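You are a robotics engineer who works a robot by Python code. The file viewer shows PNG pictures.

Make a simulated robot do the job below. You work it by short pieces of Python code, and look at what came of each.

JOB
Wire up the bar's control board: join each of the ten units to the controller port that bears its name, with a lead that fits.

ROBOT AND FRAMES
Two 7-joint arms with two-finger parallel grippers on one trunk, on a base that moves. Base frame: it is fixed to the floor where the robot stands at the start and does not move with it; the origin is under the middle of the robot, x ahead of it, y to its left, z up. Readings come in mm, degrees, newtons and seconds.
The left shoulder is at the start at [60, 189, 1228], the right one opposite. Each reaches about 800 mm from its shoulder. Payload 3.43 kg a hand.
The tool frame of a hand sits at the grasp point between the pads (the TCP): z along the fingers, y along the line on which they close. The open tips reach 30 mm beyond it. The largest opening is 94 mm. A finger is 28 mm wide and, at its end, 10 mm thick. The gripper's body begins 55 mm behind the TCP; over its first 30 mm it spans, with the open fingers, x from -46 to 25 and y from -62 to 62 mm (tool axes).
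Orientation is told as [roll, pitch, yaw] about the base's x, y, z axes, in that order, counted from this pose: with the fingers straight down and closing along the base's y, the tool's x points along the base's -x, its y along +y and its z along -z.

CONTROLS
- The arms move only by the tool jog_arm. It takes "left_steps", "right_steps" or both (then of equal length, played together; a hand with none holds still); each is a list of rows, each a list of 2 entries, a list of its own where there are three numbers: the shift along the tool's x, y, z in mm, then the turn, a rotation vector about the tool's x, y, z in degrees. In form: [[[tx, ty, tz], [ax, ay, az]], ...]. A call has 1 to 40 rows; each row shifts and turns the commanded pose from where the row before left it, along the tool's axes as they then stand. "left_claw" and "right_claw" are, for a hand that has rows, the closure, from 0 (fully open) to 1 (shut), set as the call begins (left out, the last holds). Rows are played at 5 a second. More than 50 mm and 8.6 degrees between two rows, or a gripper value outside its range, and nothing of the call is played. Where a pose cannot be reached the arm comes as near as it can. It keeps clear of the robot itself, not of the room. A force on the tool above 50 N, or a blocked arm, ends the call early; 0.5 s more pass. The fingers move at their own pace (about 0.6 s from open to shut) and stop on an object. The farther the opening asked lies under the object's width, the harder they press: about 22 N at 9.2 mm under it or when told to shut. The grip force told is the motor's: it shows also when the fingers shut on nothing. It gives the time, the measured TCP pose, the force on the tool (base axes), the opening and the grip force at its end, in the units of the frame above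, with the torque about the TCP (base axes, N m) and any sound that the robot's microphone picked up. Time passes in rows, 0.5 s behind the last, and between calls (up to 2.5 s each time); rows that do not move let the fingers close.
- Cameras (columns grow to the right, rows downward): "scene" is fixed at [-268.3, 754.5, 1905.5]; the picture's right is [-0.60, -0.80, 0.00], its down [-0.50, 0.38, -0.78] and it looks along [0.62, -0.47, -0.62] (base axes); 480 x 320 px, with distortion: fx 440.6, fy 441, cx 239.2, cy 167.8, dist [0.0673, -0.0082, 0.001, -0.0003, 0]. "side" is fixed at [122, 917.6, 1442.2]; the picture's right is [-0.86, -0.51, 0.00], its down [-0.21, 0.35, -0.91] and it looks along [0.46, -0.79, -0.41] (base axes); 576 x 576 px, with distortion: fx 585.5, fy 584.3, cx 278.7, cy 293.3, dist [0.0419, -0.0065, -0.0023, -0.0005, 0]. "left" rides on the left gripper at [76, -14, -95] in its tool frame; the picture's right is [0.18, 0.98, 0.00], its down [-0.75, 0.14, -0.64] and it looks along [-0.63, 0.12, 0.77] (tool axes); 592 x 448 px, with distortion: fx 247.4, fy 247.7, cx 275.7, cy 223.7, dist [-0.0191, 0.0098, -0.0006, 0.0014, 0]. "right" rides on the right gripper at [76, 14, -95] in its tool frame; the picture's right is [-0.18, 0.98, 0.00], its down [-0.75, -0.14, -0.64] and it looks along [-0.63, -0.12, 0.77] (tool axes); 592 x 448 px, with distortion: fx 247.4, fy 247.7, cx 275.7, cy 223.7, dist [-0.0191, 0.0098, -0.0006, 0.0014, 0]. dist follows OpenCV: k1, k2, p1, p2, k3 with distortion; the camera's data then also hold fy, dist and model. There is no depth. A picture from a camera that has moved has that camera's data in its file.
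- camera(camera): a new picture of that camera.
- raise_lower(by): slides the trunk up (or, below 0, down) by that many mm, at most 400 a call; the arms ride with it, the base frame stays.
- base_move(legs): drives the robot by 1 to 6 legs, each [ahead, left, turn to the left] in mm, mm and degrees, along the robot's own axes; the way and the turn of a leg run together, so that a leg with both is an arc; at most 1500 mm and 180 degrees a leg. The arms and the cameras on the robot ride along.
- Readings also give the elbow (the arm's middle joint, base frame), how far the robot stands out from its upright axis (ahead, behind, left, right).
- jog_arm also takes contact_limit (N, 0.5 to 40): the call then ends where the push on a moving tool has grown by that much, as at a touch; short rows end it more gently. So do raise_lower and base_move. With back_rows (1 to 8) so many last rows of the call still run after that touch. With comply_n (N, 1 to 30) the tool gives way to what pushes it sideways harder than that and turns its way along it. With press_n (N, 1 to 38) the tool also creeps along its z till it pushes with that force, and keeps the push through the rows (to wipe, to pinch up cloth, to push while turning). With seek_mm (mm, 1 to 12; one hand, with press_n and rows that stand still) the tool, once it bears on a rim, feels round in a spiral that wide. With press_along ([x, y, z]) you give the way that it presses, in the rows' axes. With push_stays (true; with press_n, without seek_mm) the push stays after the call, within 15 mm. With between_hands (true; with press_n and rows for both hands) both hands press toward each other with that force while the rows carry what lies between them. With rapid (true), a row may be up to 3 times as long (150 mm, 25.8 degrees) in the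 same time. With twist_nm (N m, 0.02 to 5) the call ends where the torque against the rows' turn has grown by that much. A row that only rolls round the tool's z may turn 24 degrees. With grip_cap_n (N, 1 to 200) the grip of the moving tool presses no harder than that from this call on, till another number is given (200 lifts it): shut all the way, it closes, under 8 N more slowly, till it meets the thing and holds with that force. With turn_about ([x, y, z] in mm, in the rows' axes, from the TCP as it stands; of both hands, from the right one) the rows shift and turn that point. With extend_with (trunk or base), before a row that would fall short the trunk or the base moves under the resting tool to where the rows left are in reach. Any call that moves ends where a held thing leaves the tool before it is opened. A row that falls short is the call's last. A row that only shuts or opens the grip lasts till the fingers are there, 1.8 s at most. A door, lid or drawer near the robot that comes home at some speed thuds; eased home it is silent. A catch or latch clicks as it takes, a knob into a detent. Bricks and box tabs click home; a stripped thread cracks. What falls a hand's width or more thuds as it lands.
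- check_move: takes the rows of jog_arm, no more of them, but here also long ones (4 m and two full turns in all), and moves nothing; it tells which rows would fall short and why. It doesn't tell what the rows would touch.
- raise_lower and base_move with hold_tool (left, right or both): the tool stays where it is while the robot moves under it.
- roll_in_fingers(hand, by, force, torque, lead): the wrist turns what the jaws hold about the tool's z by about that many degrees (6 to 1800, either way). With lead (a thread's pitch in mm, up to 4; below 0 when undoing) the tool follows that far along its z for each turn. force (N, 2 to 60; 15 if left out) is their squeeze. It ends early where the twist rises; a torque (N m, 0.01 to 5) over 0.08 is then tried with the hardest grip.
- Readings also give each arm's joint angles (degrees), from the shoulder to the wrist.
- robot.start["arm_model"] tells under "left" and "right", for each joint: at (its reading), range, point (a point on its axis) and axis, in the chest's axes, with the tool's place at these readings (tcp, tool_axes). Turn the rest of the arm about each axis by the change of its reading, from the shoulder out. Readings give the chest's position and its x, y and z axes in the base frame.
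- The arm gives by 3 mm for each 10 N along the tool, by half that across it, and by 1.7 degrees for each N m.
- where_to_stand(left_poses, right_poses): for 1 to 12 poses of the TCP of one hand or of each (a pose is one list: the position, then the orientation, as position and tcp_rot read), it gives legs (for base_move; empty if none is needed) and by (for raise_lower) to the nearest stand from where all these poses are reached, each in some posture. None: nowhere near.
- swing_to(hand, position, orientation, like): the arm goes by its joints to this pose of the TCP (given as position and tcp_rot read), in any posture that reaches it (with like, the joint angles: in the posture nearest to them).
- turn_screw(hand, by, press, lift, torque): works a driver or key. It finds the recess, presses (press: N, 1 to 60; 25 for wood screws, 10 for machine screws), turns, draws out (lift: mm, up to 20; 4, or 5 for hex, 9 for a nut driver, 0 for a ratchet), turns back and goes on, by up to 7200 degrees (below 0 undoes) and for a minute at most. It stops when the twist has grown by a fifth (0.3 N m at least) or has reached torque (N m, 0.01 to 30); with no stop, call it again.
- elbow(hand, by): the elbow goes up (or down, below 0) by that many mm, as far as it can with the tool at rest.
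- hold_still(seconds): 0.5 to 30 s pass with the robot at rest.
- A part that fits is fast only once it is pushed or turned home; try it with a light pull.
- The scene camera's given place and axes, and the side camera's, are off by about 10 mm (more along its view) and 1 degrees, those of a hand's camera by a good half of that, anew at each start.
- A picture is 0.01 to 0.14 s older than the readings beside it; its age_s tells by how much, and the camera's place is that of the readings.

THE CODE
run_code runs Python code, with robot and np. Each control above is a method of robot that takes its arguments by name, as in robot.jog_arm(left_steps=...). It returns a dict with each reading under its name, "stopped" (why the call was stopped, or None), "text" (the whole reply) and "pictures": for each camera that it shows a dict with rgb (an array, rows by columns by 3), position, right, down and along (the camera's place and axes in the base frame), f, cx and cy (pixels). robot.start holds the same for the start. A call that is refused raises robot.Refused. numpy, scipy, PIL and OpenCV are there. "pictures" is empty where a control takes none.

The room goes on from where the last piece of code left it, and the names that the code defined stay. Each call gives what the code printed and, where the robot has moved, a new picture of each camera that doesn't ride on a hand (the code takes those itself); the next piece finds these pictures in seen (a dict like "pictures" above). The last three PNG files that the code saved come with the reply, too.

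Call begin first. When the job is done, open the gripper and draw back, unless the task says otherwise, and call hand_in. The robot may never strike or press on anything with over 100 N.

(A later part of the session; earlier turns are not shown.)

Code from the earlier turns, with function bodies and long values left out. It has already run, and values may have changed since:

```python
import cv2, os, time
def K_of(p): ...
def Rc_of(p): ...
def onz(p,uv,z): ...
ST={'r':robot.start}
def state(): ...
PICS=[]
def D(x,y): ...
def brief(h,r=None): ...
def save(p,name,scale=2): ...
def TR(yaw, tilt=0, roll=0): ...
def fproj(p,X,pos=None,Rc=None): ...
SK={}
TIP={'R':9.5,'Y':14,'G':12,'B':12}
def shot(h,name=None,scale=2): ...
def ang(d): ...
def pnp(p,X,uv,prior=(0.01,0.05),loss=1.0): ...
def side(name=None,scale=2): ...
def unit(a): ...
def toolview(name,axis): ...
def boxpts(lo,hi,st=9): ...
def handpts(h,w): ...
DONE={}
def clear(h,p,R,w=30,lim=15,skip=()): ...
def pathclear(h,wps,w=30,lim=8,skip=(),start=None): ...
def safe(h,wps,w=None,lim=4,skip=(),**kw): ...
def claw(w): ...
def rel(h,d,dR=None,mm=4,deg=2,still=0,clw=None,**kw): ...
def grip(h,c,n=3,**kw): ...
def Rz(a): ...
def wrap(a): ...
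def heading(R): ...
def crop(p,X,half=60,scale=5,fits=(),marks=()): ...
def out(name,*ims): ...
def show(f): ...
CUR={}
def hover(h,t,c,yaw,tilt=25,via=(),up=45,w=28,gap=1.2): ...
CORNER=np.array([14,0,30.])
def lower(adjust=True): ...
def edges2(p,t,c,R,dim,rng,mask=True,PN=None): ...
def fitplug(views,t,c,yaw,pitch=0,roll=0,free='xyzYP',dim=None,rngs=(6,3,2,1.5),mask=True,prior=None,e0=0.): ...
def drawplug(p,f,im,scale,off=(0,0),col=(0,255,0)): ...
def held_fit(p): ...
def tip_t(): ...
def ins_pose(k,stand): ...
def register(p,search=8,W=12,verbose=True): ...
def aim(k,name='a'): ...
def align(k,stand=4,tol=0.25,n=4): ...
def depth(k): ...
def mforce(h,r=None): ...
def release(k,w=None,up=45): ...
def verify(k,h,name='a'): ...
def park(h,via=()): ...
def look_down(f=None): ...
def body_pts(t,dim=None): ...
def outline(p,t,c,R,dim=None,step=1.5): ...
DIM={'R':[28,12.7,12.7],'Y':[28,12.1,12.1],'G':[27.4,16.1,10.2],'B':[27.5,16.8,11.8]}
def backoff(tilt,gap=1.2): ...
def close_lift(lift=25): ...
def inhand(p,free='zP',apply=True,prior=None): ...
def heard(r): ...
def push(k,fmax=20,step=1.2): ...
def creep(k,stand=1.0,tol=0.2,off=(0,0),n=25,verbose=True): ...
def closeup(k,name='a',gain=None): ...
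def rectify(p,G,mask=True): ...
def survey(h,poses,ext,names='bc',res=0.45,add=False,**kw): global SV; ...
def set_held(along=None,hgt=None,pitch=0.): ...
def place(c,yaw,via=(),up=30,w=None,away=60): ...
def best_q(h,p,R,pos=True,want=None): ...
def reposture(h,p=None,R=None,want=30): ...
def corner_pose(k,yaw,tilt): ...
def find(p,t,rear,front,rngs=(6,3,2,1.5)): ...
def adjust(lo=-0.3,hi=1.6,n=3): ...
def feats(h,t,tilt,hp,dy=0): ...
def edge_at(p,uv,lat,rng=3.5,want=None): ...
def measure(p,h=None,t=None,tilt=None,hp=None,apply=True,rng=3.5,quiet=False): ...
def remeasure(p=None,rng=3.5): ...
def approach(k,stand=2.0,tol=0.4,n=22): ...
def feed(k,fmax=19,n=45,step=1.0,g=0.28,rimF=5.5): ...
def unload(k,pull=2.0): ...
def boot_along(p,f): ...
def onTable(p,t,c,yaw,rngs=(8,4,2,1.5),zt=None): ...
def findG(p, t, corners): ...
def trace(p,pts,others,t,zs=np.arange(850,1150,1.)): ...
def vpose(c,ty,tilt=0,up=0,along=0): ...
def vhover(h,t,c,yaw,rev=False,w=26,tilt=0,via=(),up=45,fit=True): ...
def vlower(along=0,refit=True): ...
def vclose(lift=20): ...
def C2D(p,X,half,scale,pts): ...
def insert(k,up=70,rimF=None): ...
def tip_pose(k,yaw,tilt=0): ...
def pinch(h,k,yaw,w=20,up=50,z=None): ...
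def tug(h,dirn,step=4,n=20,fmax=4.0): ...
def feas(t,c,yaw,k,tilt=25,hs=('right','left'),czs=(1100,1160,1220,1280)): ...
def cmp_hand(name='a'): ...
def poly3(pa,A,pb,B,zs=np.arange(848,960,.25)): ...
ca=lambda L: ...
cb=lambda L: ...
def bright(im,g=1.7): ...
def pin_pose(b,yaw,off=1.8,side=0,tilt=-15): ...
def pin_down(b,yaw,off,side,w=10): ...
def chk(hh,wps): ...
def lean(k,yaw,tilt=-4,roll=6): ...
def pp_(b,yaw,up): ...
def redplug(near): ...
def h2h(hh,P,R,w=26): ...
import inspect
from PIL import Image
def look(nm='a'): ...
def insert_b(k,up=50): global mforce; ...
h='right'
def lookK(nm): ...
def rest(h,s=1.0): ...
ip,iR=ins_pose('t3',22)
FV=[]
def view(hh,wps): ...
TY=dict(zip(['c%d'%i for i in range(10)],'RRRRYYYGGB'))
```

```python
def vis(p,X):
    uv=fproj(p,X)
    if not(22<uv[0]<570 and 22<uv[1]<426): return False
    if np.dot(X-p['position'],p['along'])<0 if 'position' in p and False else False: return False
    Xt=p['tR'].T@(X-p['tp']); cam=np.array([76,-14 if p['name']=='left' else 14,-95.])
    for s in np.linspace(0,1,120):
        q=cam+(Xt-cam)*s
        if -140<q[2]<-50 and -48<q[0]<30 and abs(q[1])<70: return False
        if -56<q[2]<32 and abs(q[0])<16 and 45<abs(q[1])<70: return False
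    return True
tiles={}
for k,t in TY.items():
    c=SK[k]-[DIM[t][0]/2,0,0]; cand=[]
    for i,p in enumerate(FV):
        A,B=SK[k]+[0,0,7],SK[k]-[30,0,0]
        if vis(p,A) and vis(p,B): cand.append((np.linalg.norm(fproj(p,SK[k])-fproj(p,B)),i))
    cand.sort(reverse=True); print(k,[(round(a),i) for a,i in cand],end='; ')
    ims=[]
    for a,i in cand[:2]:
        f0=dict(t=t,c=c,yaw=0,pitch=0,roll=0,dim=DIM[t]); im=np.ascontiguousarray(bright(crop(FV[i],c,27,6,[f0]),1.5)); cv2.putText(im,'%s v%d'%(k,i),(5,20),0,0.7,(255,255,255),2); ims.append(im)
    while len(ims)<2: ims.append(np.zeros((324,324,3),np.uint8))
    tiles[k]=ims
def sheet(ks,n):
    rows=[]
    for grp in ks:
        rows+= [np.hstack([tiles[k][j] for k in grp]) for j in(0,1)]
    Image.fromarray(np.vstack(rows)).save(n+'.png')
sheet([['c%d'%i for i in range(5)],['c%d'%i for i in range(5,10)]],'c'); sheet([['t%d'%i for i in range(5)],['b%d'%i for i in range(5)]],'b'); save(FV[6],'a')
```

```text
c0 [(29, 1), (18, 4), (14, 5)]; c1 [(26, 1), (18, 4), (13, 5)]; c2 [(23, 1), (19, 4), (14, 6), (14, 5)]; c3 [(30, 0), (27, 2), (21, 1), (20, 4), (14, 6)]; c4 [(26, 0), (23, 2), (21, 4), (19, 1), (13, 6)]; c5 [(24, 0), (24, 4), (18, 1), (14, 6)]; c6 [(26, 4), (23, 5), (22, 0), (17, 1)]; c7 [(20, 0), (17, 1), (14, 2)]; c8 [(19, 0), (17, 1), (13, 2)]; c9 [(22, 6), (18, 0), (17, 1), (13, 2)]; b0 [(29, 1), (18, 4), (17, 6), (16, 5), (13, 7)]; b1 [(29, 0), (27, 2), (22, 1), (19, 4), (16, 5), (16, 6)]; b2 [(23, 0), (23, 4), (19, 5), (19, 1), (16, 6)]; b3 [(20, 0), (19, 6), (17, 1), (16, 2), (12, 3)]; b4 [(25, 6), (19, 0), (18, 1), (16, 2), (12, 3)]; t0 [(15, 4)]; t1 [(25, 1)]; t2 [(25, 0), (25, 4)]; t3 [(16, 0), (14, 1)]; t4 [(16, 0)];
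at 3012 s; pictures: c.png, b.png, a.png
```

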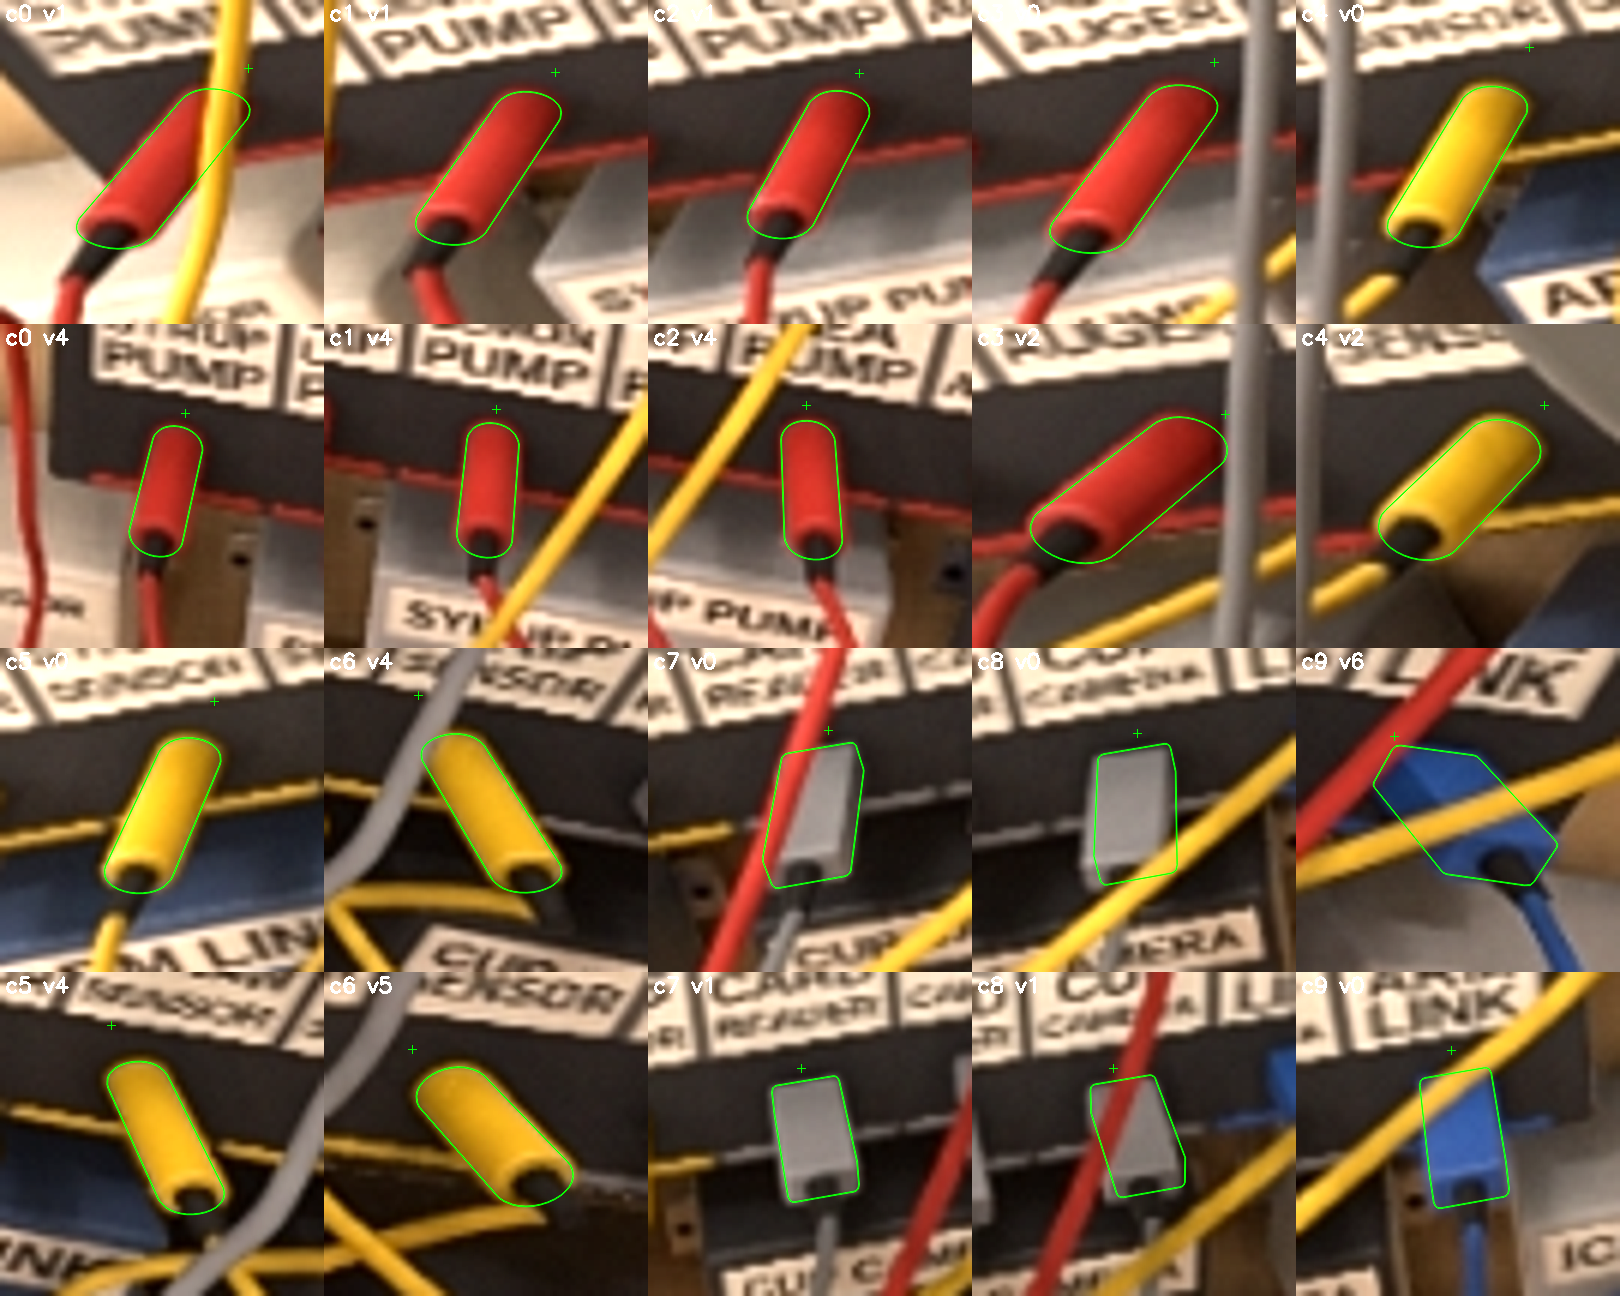

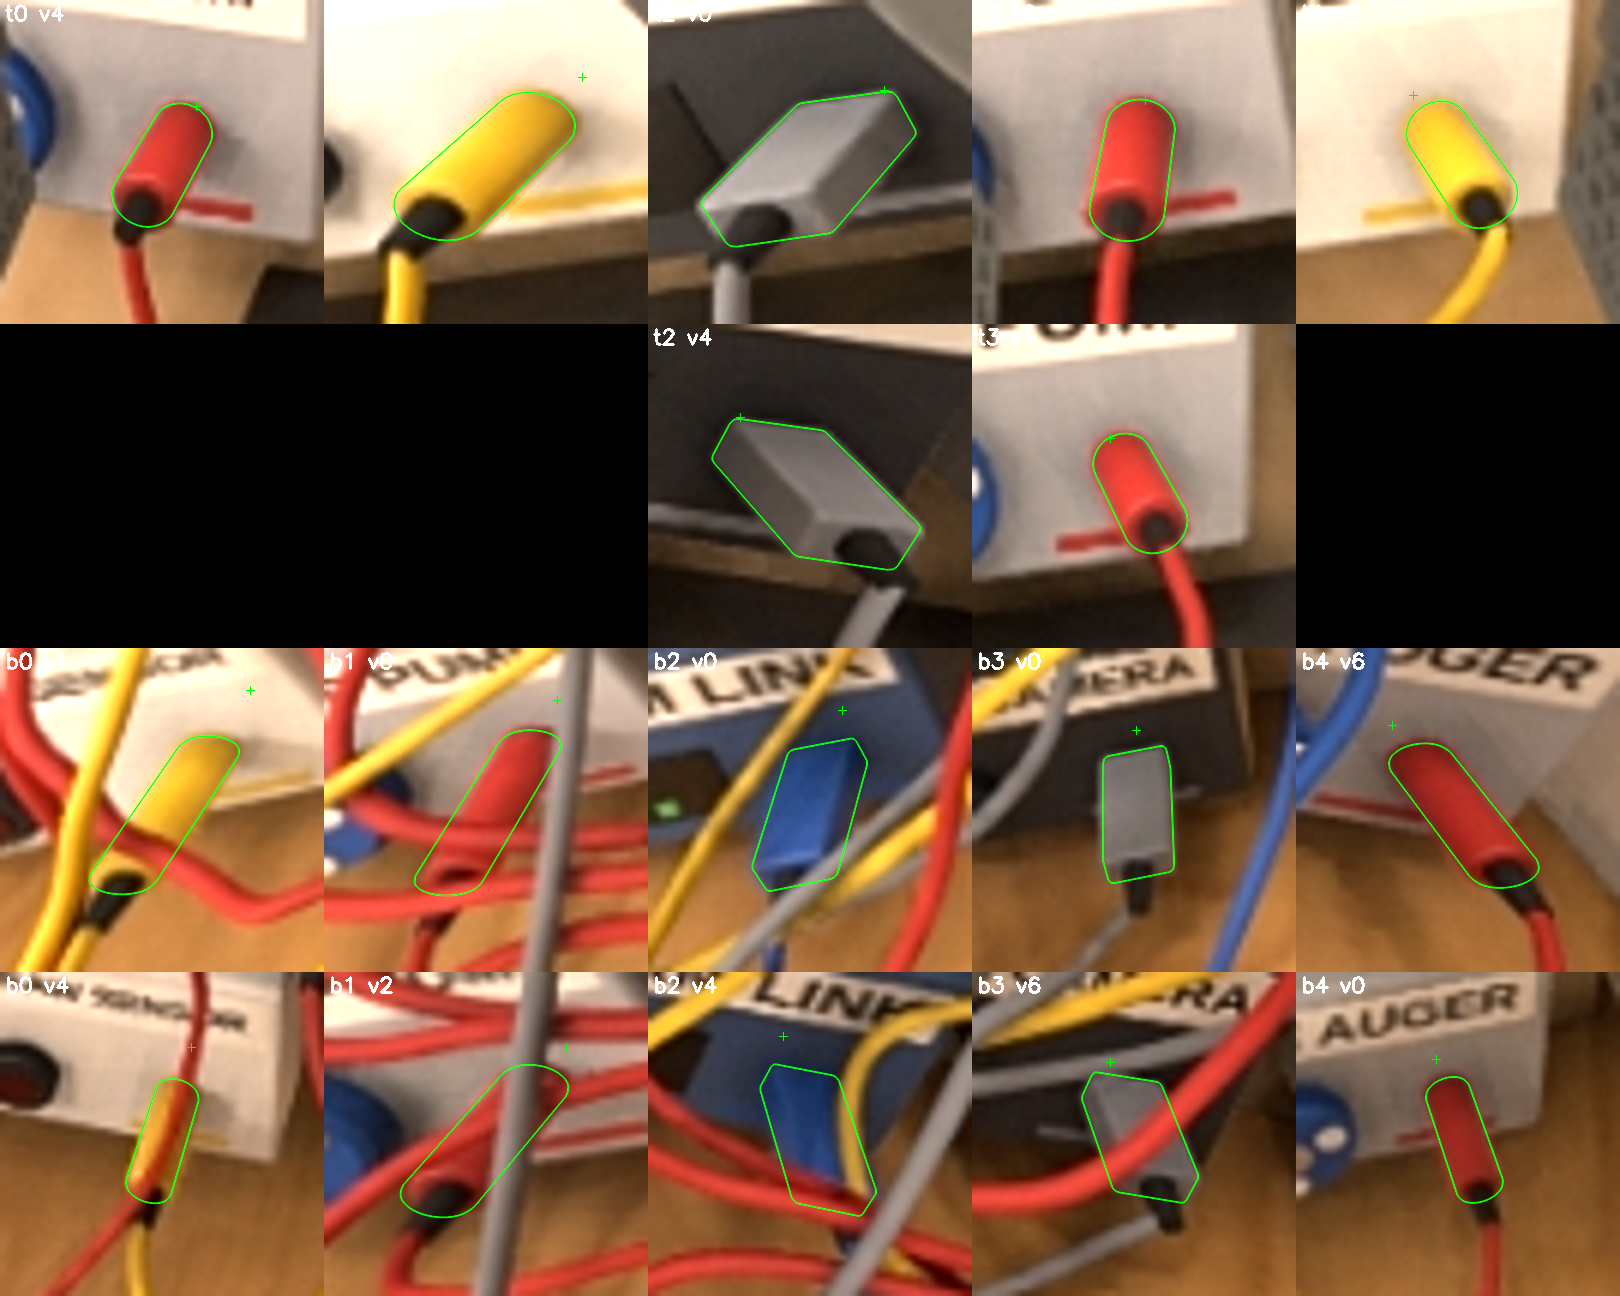

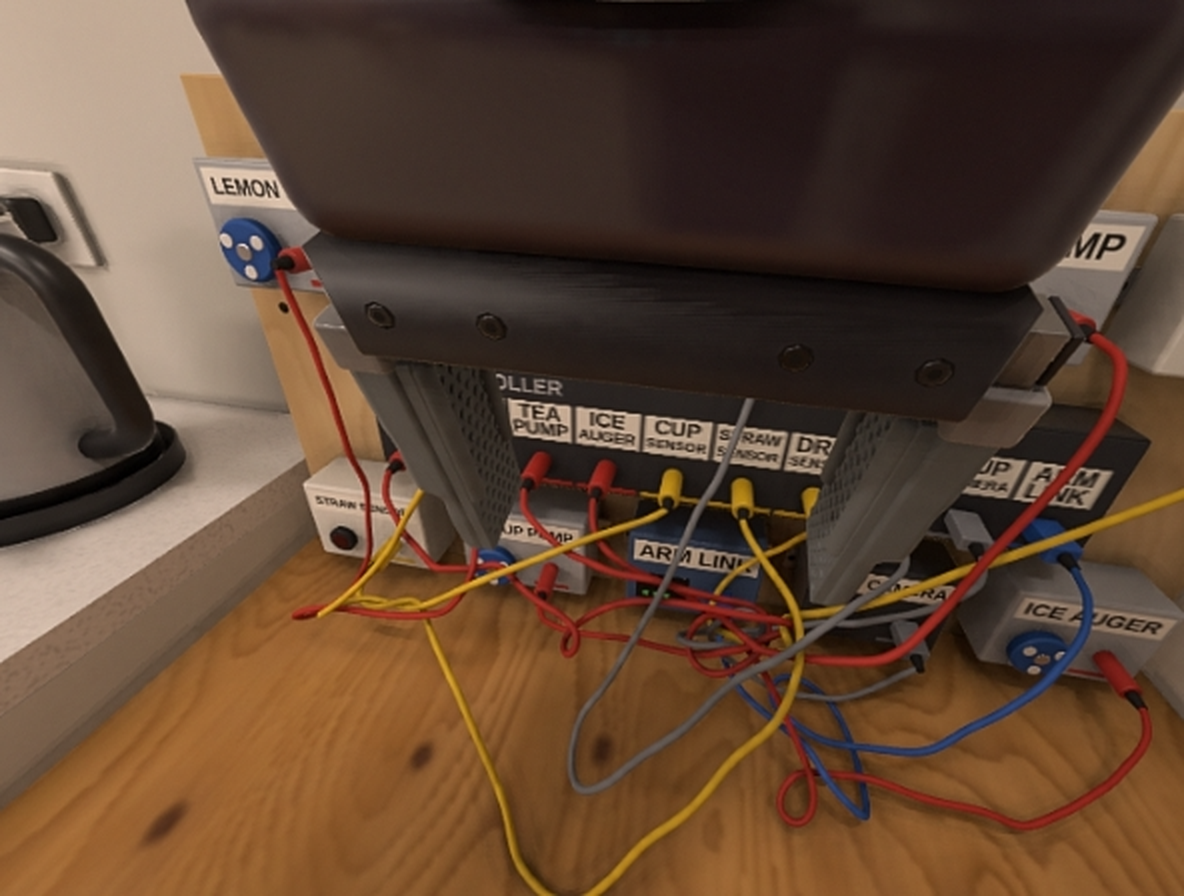

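```python
p1=view('left',[([670,200,1010],TR(-10,5)),([712,215,1000],TR(0,3))]); brief('left')
p2=view('left',[([690,260,990],TR(-35,5))]); brief('left')
out('c',bright(crop(p1,[775,215,890],75,6),1.4),bright(crop(p2,[775,215,890],75,6),1.4))
safe('left',[([640,220,1050],TR(-15,5))],contact_limit=3,quiet=True)
p3=view('right',[([680,-225,1130],TR(10,15)),([722,-225,1110],TR(20,18))]); brief('right')
c=SK['c8']-[13.8,0,0]; f0=dict(t='G',c=c,yaw=0,pitch=0,roll=0,dim=DIM['G'])
c7=SK['c7']-[13.8,0,0]; f7=dict(t='G',c=c7,yaw=0,pitch=0,roll=0,dim=DIM['G'])
out('b',bright(crop(p3,c,45,8,[f0,f7]),1.6),bright(crop(p3,c,45,8),1.6)); save(p3,'a')
```

```text
left t 3015.6 p [ 714.6  216.6 1001.9] rpy [ 0.1 -2.9 -0.1] F [ 0.2  0.5 -0.2] w 94.0 g 0.0 q [2, 42, 4, 101, 0, 30, -2] cz 1211.3 
register: only 0
left t 3018.7 p [690.7 258.3 988. ] rpy [ -0.2  -4.9 -34.8] F [0.6 0.7 0.1] w 94.0 g 0.0 q [9, 40, 7, 104, 9, 25, -52] cz 1211.3 
right t 3029.2 p [ 719.6 -222.7 1107.6] rpy [ -0.1 -17.9  20. ] F [-1.5 -0.4 -0.9] w 93.9 g 0.0 q [10, 18, 18, 98, 18, 31, -45] cz 1212.0
at 3029 s; pictures: scene, side, c.png, b.png, a.png
```

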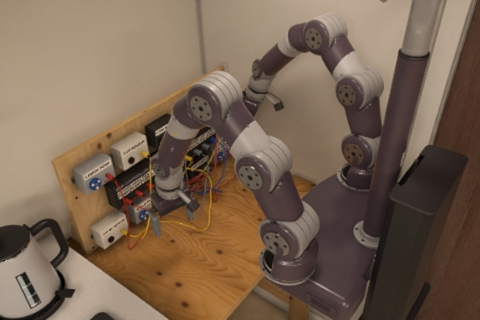

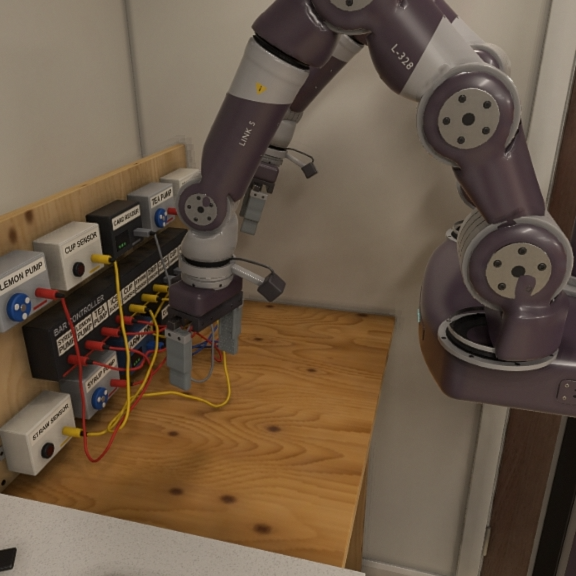

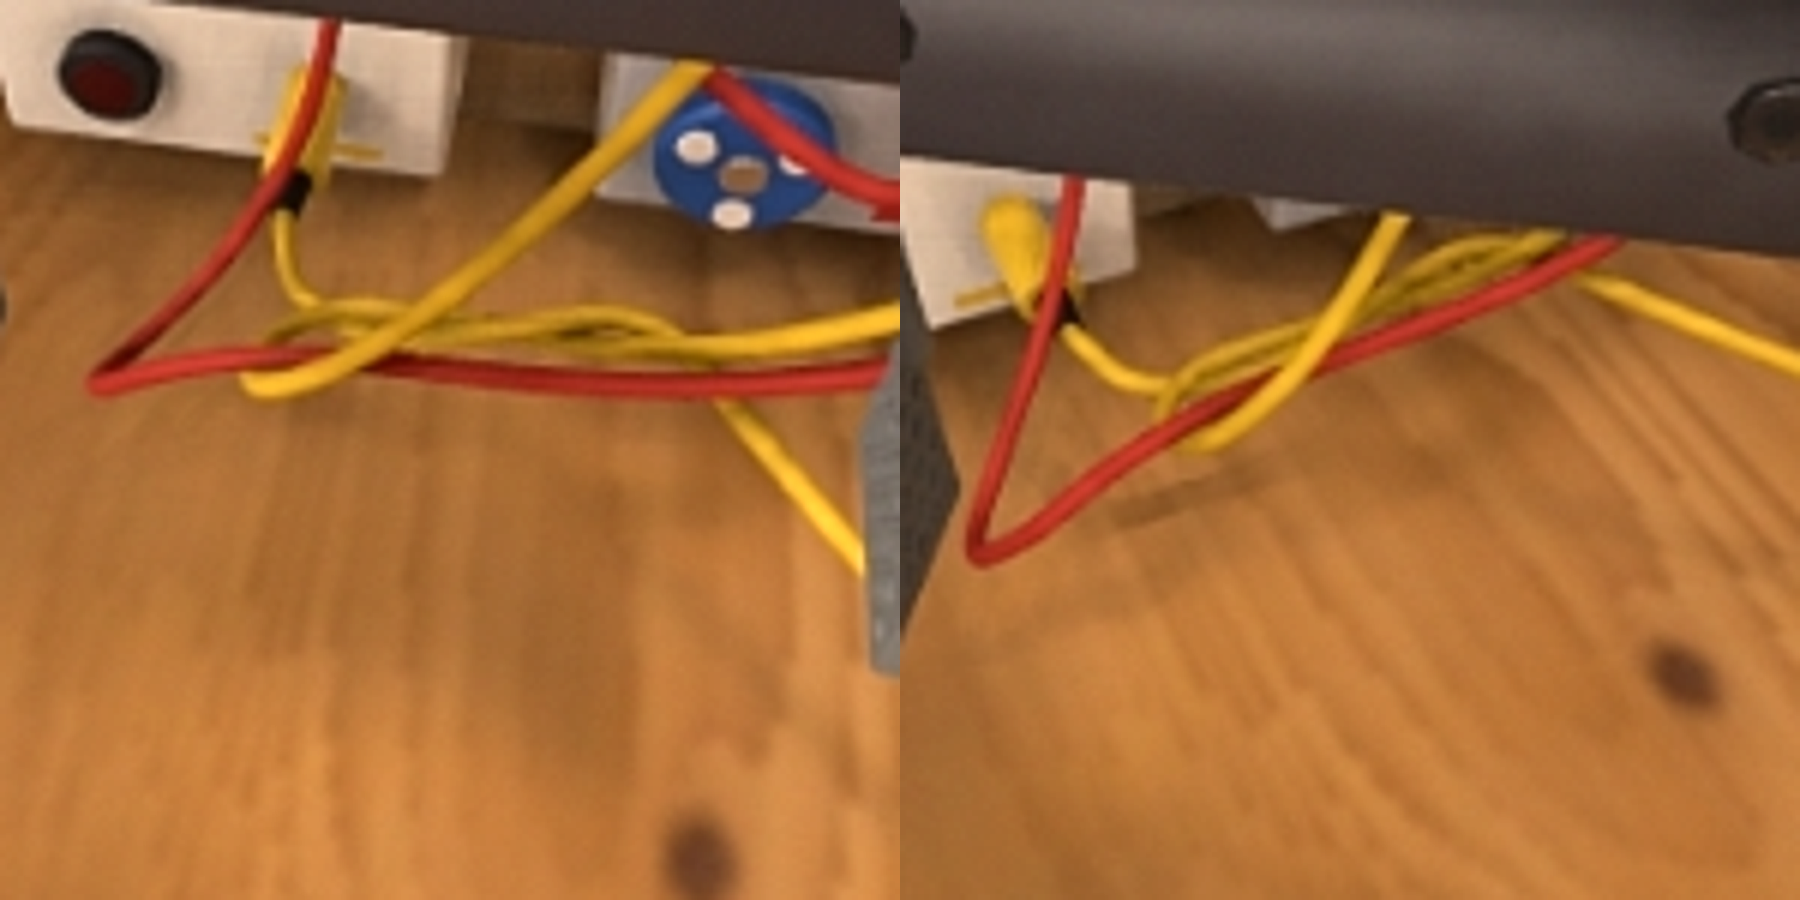

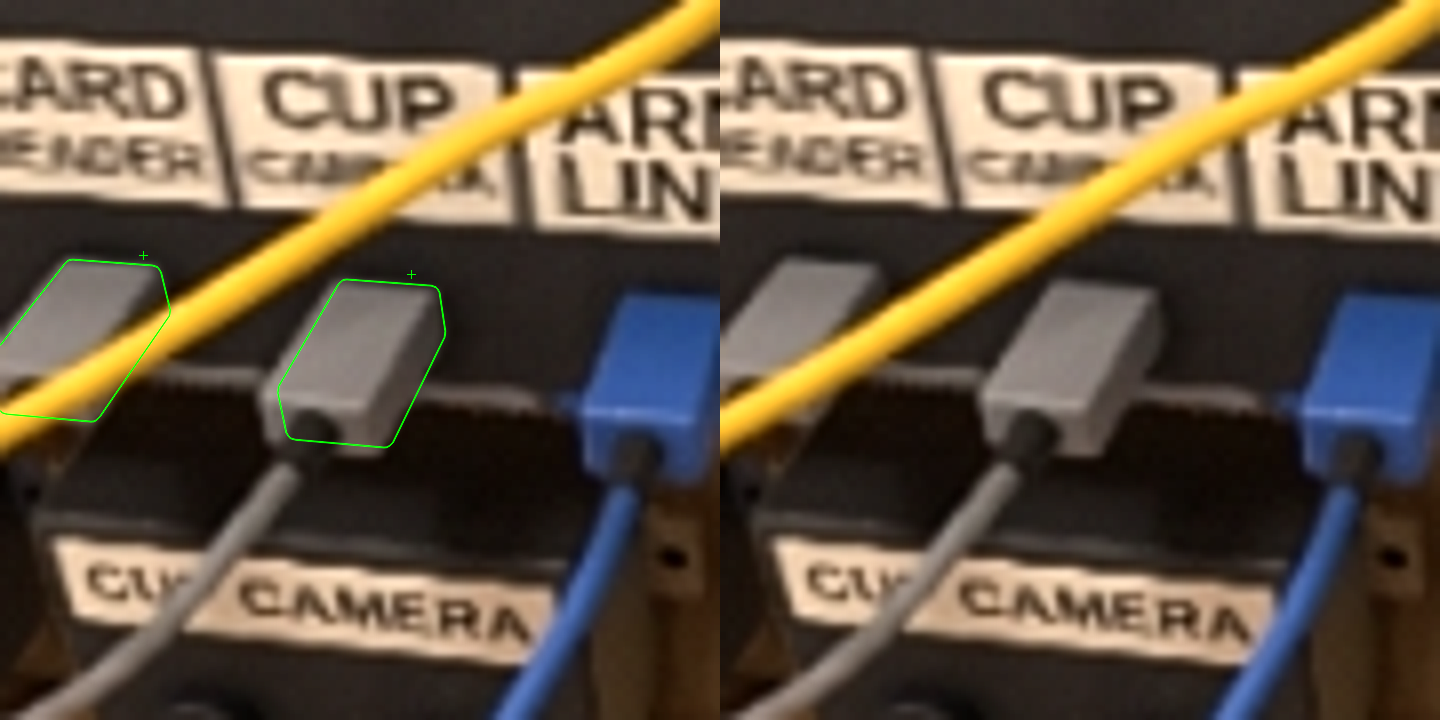

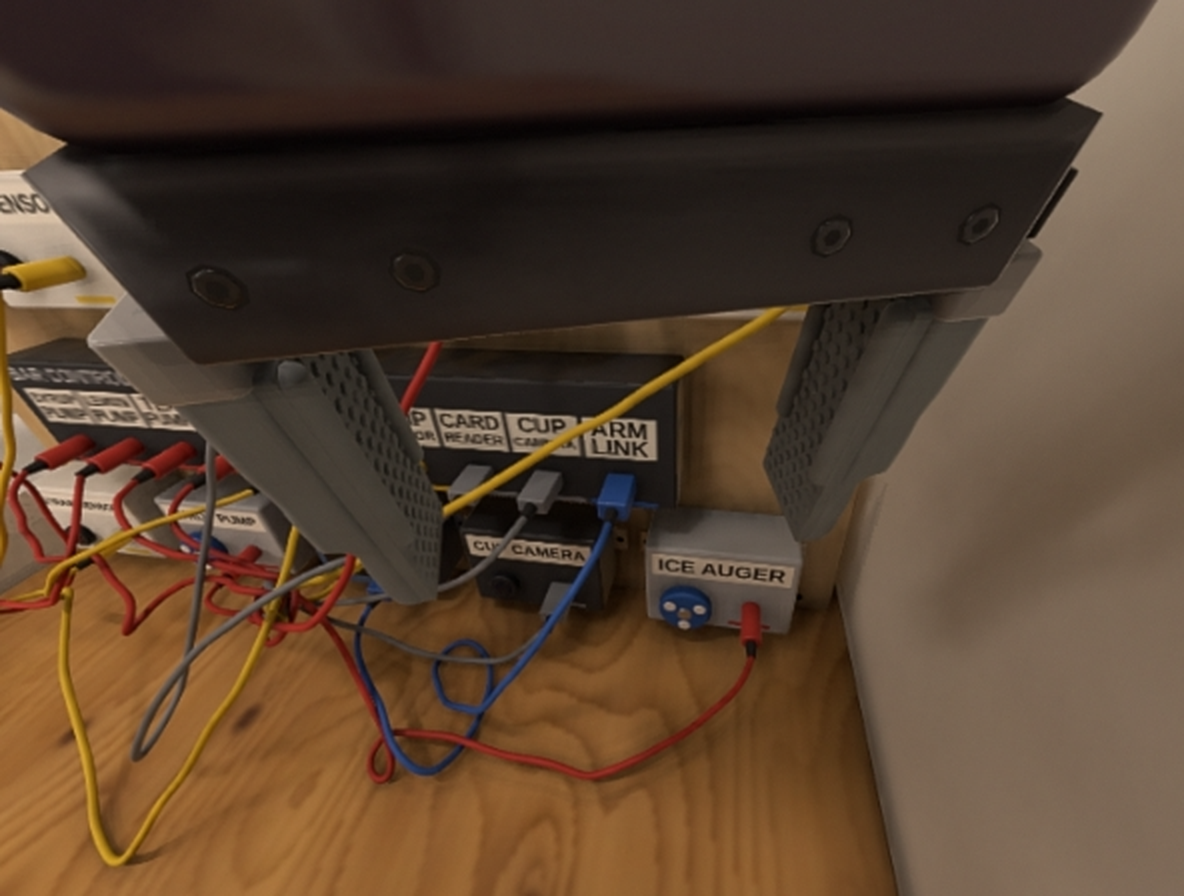

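```python
safe('right',[([660,-225,1130],TR(5,12))],contact_limit=3,quiet=True)
for k,ps in (('c8',[FV[0],FV[2],p3,FV[6]]),('c7',[FV[0],FV[1],FV[2],p3]),('b3',[FV[0],FV[2],FV[6]]),('t2',[FV[0],FV[4]])):
    try:
        f=fitplug(ps,'G',SK[k]-[13.8,0,0],0,rngs=(3,2,1.5)); print(k,show(f))
    except Exception as e: print(k,repr(e))
```

```text
c8 c [ 842.2 -144.3  995.5] yaw -4.1 pitch 2.9 rms 0.40 n [(1106, 0.18), (1108, 0.48), (1116, 0.34), (1112, 0.29)]
c7 c [847.7 -99.9 990.3] yaw 7.6 pitch 5.7 rms 0.51 n [(1106, 0.18), (1107, 0.27)]
b3 c [ 843.1 -142.2  897.3] yaw -0.0 pitch -2.4 rms 0.33 n [(1106, 0.45), (1108, 0.45), (1112, 0.4)]
t2 no fit
at 3032 s; pictures: scene, side
```

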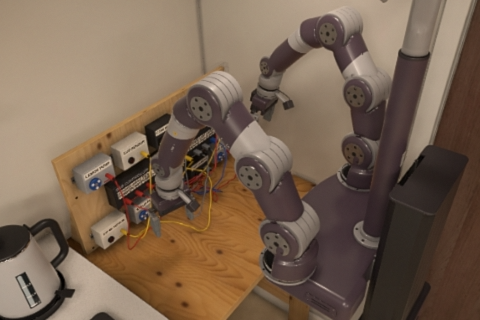

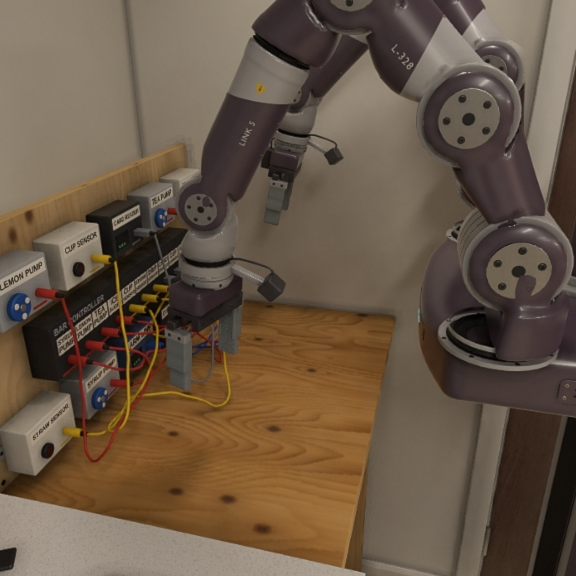

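```python
c=SK['c8']-[13.8,0,0]; f0=dict(t='G',c=c,yaw=0,pitch=0,roll=0,dim=DIM['G'])
def vis2(p,X):
    uv=fproj(p,X)
    if not np.all(np.isfinite(uv)) or not(26<uv[0]<566 and 26<uv[1]<422): return False
    Xt=p['tR'].T@(X-p['tp']); cam=np.array([76,-14 if p['name']=='left' else 14,-95.]); w=p.get('w',94)/2
    if np.dot(Xt-cam,[-0.63,0,0.77])<40: return False
    for s in np.linspace(0,1,150):
        q=cam+(Xt-cam)*s
        if -140<q[2]<-50 and -48<q[0]<30 and abs(q[1])<70: return False
        if -56<q[2]<32 and abs(q[0])<16 and w-1<abs(q[1])<w+22: return False
    return True
L=[]
for p in PICS:
    if p.get('name') in('left','right') and 'tp' in p:
        if np.linalg.norm(p['position']-c)<300 and vis2(p,SK['c8']+[0,0,7]) and vis2(p,SK['c8']-[30,0,0]):
            L.append((p['id'],p['name'][0],tuple((p['tp']/15).round().astype(int)),round(float(np.linalg.norm(fproj(p,SK['c8'])-fproj(p,SK['c8']-[30,0,0]))))))
out_=[];last=None
for a in L:
    if last is None or a[0]-last[0]>6: out_.append([a])
    else: out_[-1].append(a)
    last=a
for g in out_: print(g[0][0],g[-1][0],g[-1][1:],len(g))
```

```text
24 28 ('r', (np.int64(51), np.int64(-1), np.int64(70)), 29) 4
255 282 ('r', (np.int64(55), np.int64(-13), np.int64(68)), 35) 28
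299 349 ('r', (np.int64(53), np.int64(-10), np.int64(72)), 26) 51
455 494 ('r', (np.int64(53), np.int64(-4), np.int64(71)), 28) 40
548 548 ('r', (np.int64(47), np.int64(-1), np.int64(69)), 20) 1
672 701 ('l', (np.int64(55), np.int64(-7), np.int64(68)), 28) 30
720 732 ('l', (np.int64(55), np.int64(-1), np.int64(68)), 46) 13
752 752 ('l', (np.int64(53), np.int64(-1), np.int64(72)), 34) 1
971 972 ('l', (np.int64(53), np.int64(-1), np.int64(76)), 37) 2
1016 1020 ('r', (np.int64(54), np.int64(-18), np.int64(76)), 43) 4
1074 1108 ('r', (np.int64(46), np.int64(-11), np.int64(72)), 13) 33
1116 1116 ('r', (np.int64(48), np.int64(-15), np.int64(74)), 18) 1
at 3032 s; pictures: none, as the robot has not moved
```

```python
ids=[346,349,455,494,548,672,701,732,752,971,1020,1075,1104,1106,1116]
ims=[]
for i in ids:
    p=dict(PICS[i]); 
    try: register(p,verbose=False)
    except Exception as e: pass
    im=np.ascontiguousarray(bright(crop(p,c,32,5,[f0]),1.6)); cv2.putText(im,str(i),(5,24),0,0.8,(0,255,255),2); ims.append(im)
Image.fromarray(np.vstack([np.hstack(ims[j:j+5]) for j in(0,5,10)])).save('a.png')
```

```text
at 3032 s; pictures: a.png
```

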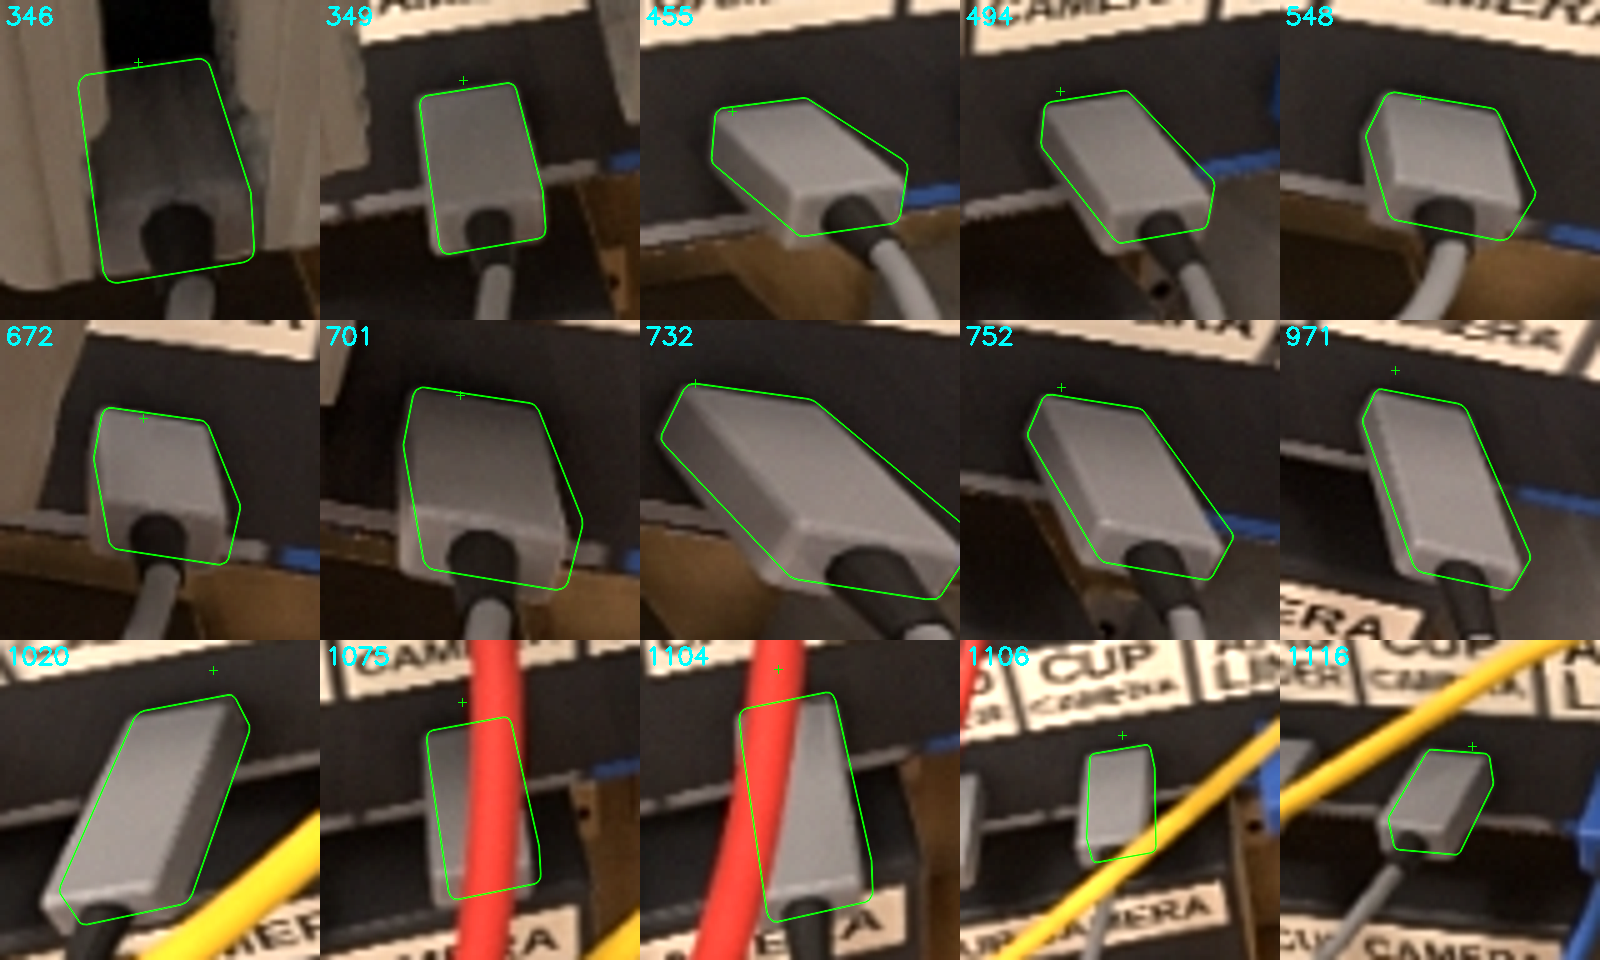

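```python
def ray(p,x,y): return unit(onz(p,D(x,y),900)-p['position'])
obs=[(p3,(445,512),(785,312)),(FV[2],(445,518),(692,320)),(FV[6],(990,562),(1183,497)),(PICS[1104],(612,893),(900,645))]
N=np.array([unit(np.cross(ray(p,*a),ray(p,*b))) for p,a,b in obs]); dd=np.array([n@o[0]['position'] for n,o in zip(N,obs)])
YL=[]
for v in(-60,-90,-120,-146,-175,-208,-240):
    s=np.linalg.lstsq(N[:,[0,2]],dd-N[:,1]*v,rcond=None); YL.append([s[0][0],v,s[0][1]]); print(np.round(YL[-1]),(N@YL[-1]-dd).round(1))
YL=np.array(YL); Ys=np.array([np.interp(np.linspace(0,6,80),range(7),YL[:,j]) for j in range(3)]).T
for tilt in(15,20,25,30):
    R=TR(0,tilt); P=SK['c8']-[13.8+backoff(tilt),0,6]-R@CORNER
    print(tilt,P.round(0),clear('right',P,R,24),{n:round(float(np.linalg.norm((P+X@R.T)[:,None]-Ys[None],axis=2).min()),1) for n,X in handpts('right',24).items()})
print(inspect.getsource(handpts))
```

```text
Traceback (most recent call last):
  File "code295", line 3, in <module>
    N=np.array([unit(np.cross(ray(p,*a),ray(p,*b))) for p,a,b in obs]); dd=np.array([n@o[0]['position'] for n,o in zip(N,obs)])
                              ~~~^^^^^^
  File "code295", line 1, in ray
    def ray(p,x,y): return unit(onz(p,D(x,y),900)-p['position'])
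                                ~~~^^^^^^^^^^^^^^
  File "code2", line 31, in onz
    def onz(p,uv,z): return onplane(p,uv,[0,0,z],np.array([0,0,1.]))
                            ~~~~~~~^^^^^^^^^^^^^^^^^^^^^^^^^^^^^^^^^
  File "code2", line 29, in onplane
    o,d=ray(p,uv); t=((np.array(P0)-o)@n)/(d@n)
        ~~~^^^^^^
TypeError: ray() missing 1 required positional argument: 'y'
at 3032 s; pictures: none, as the robot has not moved
```

```python
def ray(p,uv):
    n=cv2.undistortPoints(np.array(uv,float).reshape(-1,1,2),K_of(p),np.array(p['dist'],float)).reshape(-1,2)
    d=np.c_[n,np.ones(len(n))]@Rc_of(p).T
    d/=np.linalg.norm(d,axis=1)[:,None]
    return np.array(p['position'],float),(d[0] if np.ndim(uv)==1 else d)
obs_=[(p3,(445,512),(785,312)),(FV[2],(445,518),(692,320)),(FV[6],(990,562),(1183,497)),(PICS[1104],(612,893),(900,645))]
N_=np.array([unit(np.cross(ray(p,D(*a))[1],ray(p,D(*b))[1])) for p,a,b in obs_]); dd_=np.array([n@o[0]['position'] for n,o in zip(N_,obs_)])
YL_=[]
for v_ in(-60,-90,-120,-146,-175,-208,-240):
    s_=np.linalg.lstsq(N_[:,[0,2]],dd_-N_[:,1]*v_,rcond=None); YL_.append([s_[0][0],v_,s_[0][1]]); print(np.round(YL_[-1]),(N_@YL_[-1]-dd_).round(1))
YL_=np.array(YL_); Ys_=np.array([np.interp(np.linspace(0,6,80),range(7),YL_[:,j]) for j in range(3)]).T
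for tl in(15,20,25,30):
    R_=TR(0,tl); P_=SK['c8']-[13.8+backoff(tl),0,6]-R_@CORNER
    print(tl,P_.round(0),clear('right',P_,R_,24),{n:round(float(np.linalg.norm((P_+X@R_.T)[:,None]-Ys_[None],axis=2).min()),1) for n,X in handpts('right',24).items()})
```

```text
[781. -60. 983.] [ 1.   1.3 -6.8  4.9]
[ 787.  -90. 1001.] [ 1.2  1.2 -7.2  5.2]
[ 793. -120. 1019.] [ 1.4  1.2 -7.5  5.4]
[ 798. -146. 1035.] [ 1.5  1.1 -7.8  5.6]
[ 803. -175. 1052.] [ 1.6  1.1 -8.1  5.9]
[ 810. -208. 1072.] [ 1.8  1.  -8.4  6.1]
[ 816. -240. 1091.] [ 2.   0.9 -8.8  6.4]
15 [ 835. -146. 1023.] [(-4.0, 'housing', 'plugt3'), (-3.6, 'block', 'plugt3'), (-3.6, 'block', 'ut3'), (1.2, 'finger', 'ctrl'), (3.1, 'housing', 'disct3'), (4.0, 'finger', 'plugc8'), (6.8, 'wrist', 'plugt3'), (12.1, 'wrist', 'disct3'), (12.5, 'block', 'disct3')] {'finger': 9.6, 'housing': 7.8, 'block': 52.4, 'wrist': 58.2, 'camera': 63.2}
20 [ 833. -146. 1023.] [(-3.2, 'block', 'plugt3'), (-2.9, 'housing', 'plugt3'), (1.2, 'finger', 'ctrl'), (2.1, 'block', 'ut3'), (4.0, 'finger', 'plugc8'), (7.3, 'wrist', 'plugt3'), (11.6, 'housing', 'disct3'), (12.5, 'block', 'disct3')] {'finger': 5.0, 'housing': 7.9, 'block': 47.7, 'wrist': 58.4, 'camera': 64.6}
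25 [ 831. -146. 1023.] [(-2.9, 'block', 'plugt3'), (1.2, 'finger', 'ctrl'), (4.0, 'finger', 'plugc8'), (4.2, 'housing', 'plugt3'), (6.9, 'wrist', 'plugt3'), (10.2, 'block', 'ut3'), (12.5, 'block', 'disct3')] {'finger': 2.0, 'housing': 8.8, 'block': 43.5, 'wrist': 58.5, 'camera': 66.1}
30 [ 829. -146. 1023.] [(-3.0, 'block', 'plugt3'), (1.2, 'finger', 'ctrl'), (4.0, 'finger', 'plugc8'), (13.1, 'block', 'disct3'), (13.7, 'housing', 'plugt3'), (13.9, 'wrist', 'plugt3')] {'finger': 1.5, 'housing': 8.8, 'block': 39.7, 'wrist': 59.4, 'camera': 67.6}
at 3032 s; pictures: none, as the robot has not moved
```

```python
def seatpose(k): 
    R=CUR['Rt'].T; return SK[k]+[TIP[CUR['t']],0,0]-R@tip_t(),R
def servo(k,off,n=6,tol=0.5):
    h=CUR['h']
    for i in range(n):
        e=np.array([TIP[CUR['t']],0,0])+off-depth(k)
        if np.abs(e).max()<tol: break
        m=np.linalg.norm(e); r=rel(h,e*(1 if m>4 else 0.7),mm=3,contact_limit=3,still=2) if m>2 else rel(h,0.7*e,still=2)
        if r['stopped']: print('stopped',mforce(h).round(1)); break
    print('servo',k,i,e.round(1),mforce(h).round(1)); return e
def regrasp(h,k,t,w,via=(),along=14.0):
    CUR.update(h=h,t=t,tilt=25,name=DONE[k],gap=1.2,e=np.array([along,0,0.])); set_held(along,DIM[t][2]/2+0.7,0)
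    P,R=seatpose(k)
    safe(h,list(via)+[(P+[-38,0,50],R),(P+[-9,0,22],R)],claw=claw(w),contact_limit=3,mm=15,quiet=True,skip=('plug'+k,)); state()
    servo(k,np.array([-4,0,14.])); servo(k,np.array([-2,0,0.])); servo(k,np.zeros(3)); brief(h)
    p=CUR['pic']; c=SK[k]-[DIM[t][0]/2,0,0]; out('c',bright(crop(p,c,50,7,[held_fit(p)]),1.3),bright(crop(p,c,50,7),1.3))
safe('left',[([590,230,1100],TR(-10,5))],contact_limit=3,quiet=True)
h='right'; regrasp(h,'t4','Y',23,via=[([690,-255,1190],TR(0,18))])
```

```text
servo t4 5 [-0.3  0.   0.9] [-0.2  0.  -0. ]
servo t4 5 [ 0.1 -0.5  0.3] [ 0.1  0.1 -0.3]
servo t4 2 [-0.1  0.  -0. ] [ 0.3 -0.1 -0.2]
right t 3055.8 p [ 829.4 -273.9 1146.8] rpy [  0.1 -25.   -0.2] F [ 0.3 -0.4  0.6] w 22.7 g 0.0 q [12, 33, 10, 76, 9, 36, -18] cz 1212.6
at 3056 s; pictures: scene, side, c.png
```

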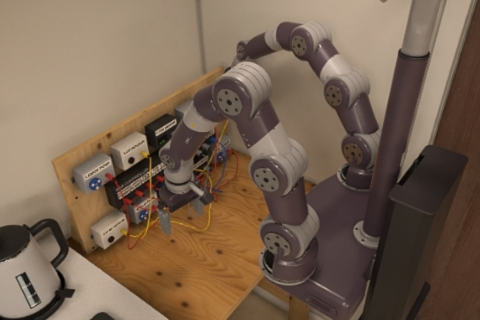

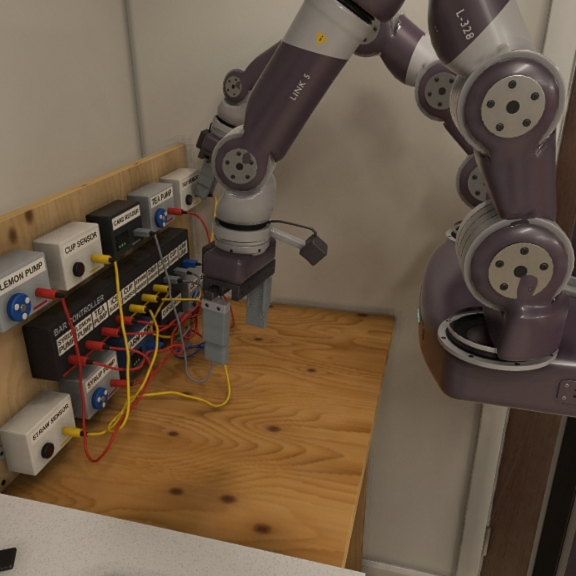

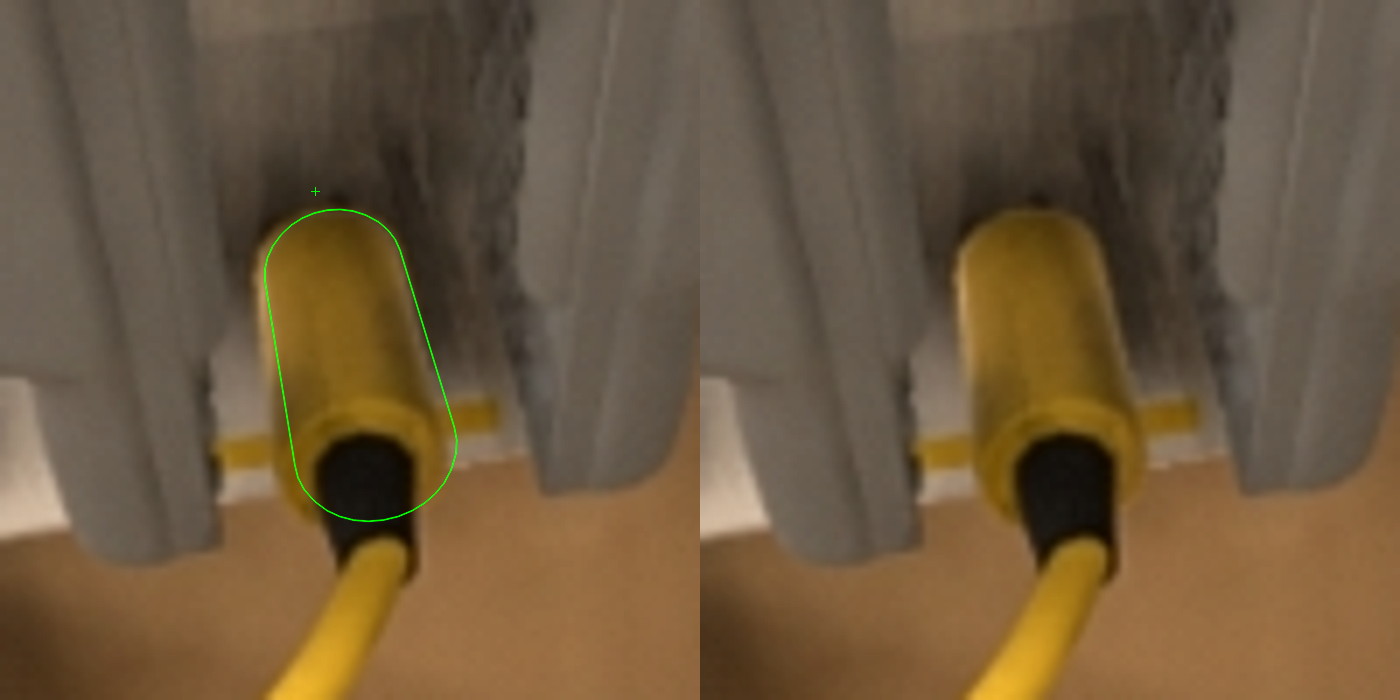

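```python
def axial(k,sign,lim,n=20,step=0.8,F0=np.zeros(3),stopmove=None):
    h=CUR['h'];log=[];d0=depth(k);F=mforce(h)-F0
    for i in range(n):
        lat=np.clip(0.25*F[1:]*(np.abs(F[1:])>1.2),-1,1); r=rel(h,[sign*step,lat[0],lat[1]],still=3); F=mforce(h)-F0; d=depth(k)
        log.append('%s%s%s'%(F.round(1).tolist(),d.round(1).tolist(),heard(r) or ''))
        if -sign*F[0]>lim or (stopmove and abs(d[0]-d0[0])>stopmove): break
    print('pull' if sign<0 else 'push',' '.join(log).replace(', ',',')); return F,d
r=grip(h,1.0,6); brief(h); print(heard(ST['r']), depth('t4').round(2))
F0=np.array([0,1.0,-0.7])
axial('t4',-1,4.0,F0=F0,stopmove=1.5); F,d=axial('t4',1,13.5,F0=F0); CUR['seat']=d; closeup('t4','c')
```

```text
right t 3057.4 p [ 829.  -273.9 1146.8] rpy [  0.1 -24.9  -0.3] F [-0.7  0.3 -0.4] w 11.6 g 22.5 q [12, 33, 10, 76, 9, 36, -18] cz 1212.6 
[] [13.63 -0.2  -0.09]
pull [-0.8,-0.7,0.3][13.6,-0.2,-0.1] [2.0,0.3,0.7][13.6,-0.2,-0.1] [4.5,-0.5,0.9][13.6,-0.2,-0.1]
push [4.4,-0.8,0.9][13.7,-0.1,-0.0] [4.1,-0.8,1.0][13.6,-0.1,-0.0] [3.0,0.4,0.9][13.6,-0.1,-0.0] [-0.8,1.2,0.4][13.7,-0.1,-0.1] [-3.3,0.2,0.6][13.7,-0.1,-0.1] [-6.7,0.3,0.8][13.7,-0.1,-0.1] [-6.3,-0.0,0.7][13.7,-0.1,-0.1] [-8.2,-0.8,0.4][13.6,-0.1,-0.1] [-9.2,0.4,1.0][13.6,-0.1,-0.1] [-11.3,0.7,0.6][13.7,-0.1,-0.1] [-11.7,0.9,-0.3][13.8,-0.0,-0.1] [-13.2,-0.1,-0.9][13.8,-0.0,-0.2] [-15.8,-0.2,-1.1][13.8,-0.0,-0.1]
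at 3072 s; pictures: scene, side, c.png
```

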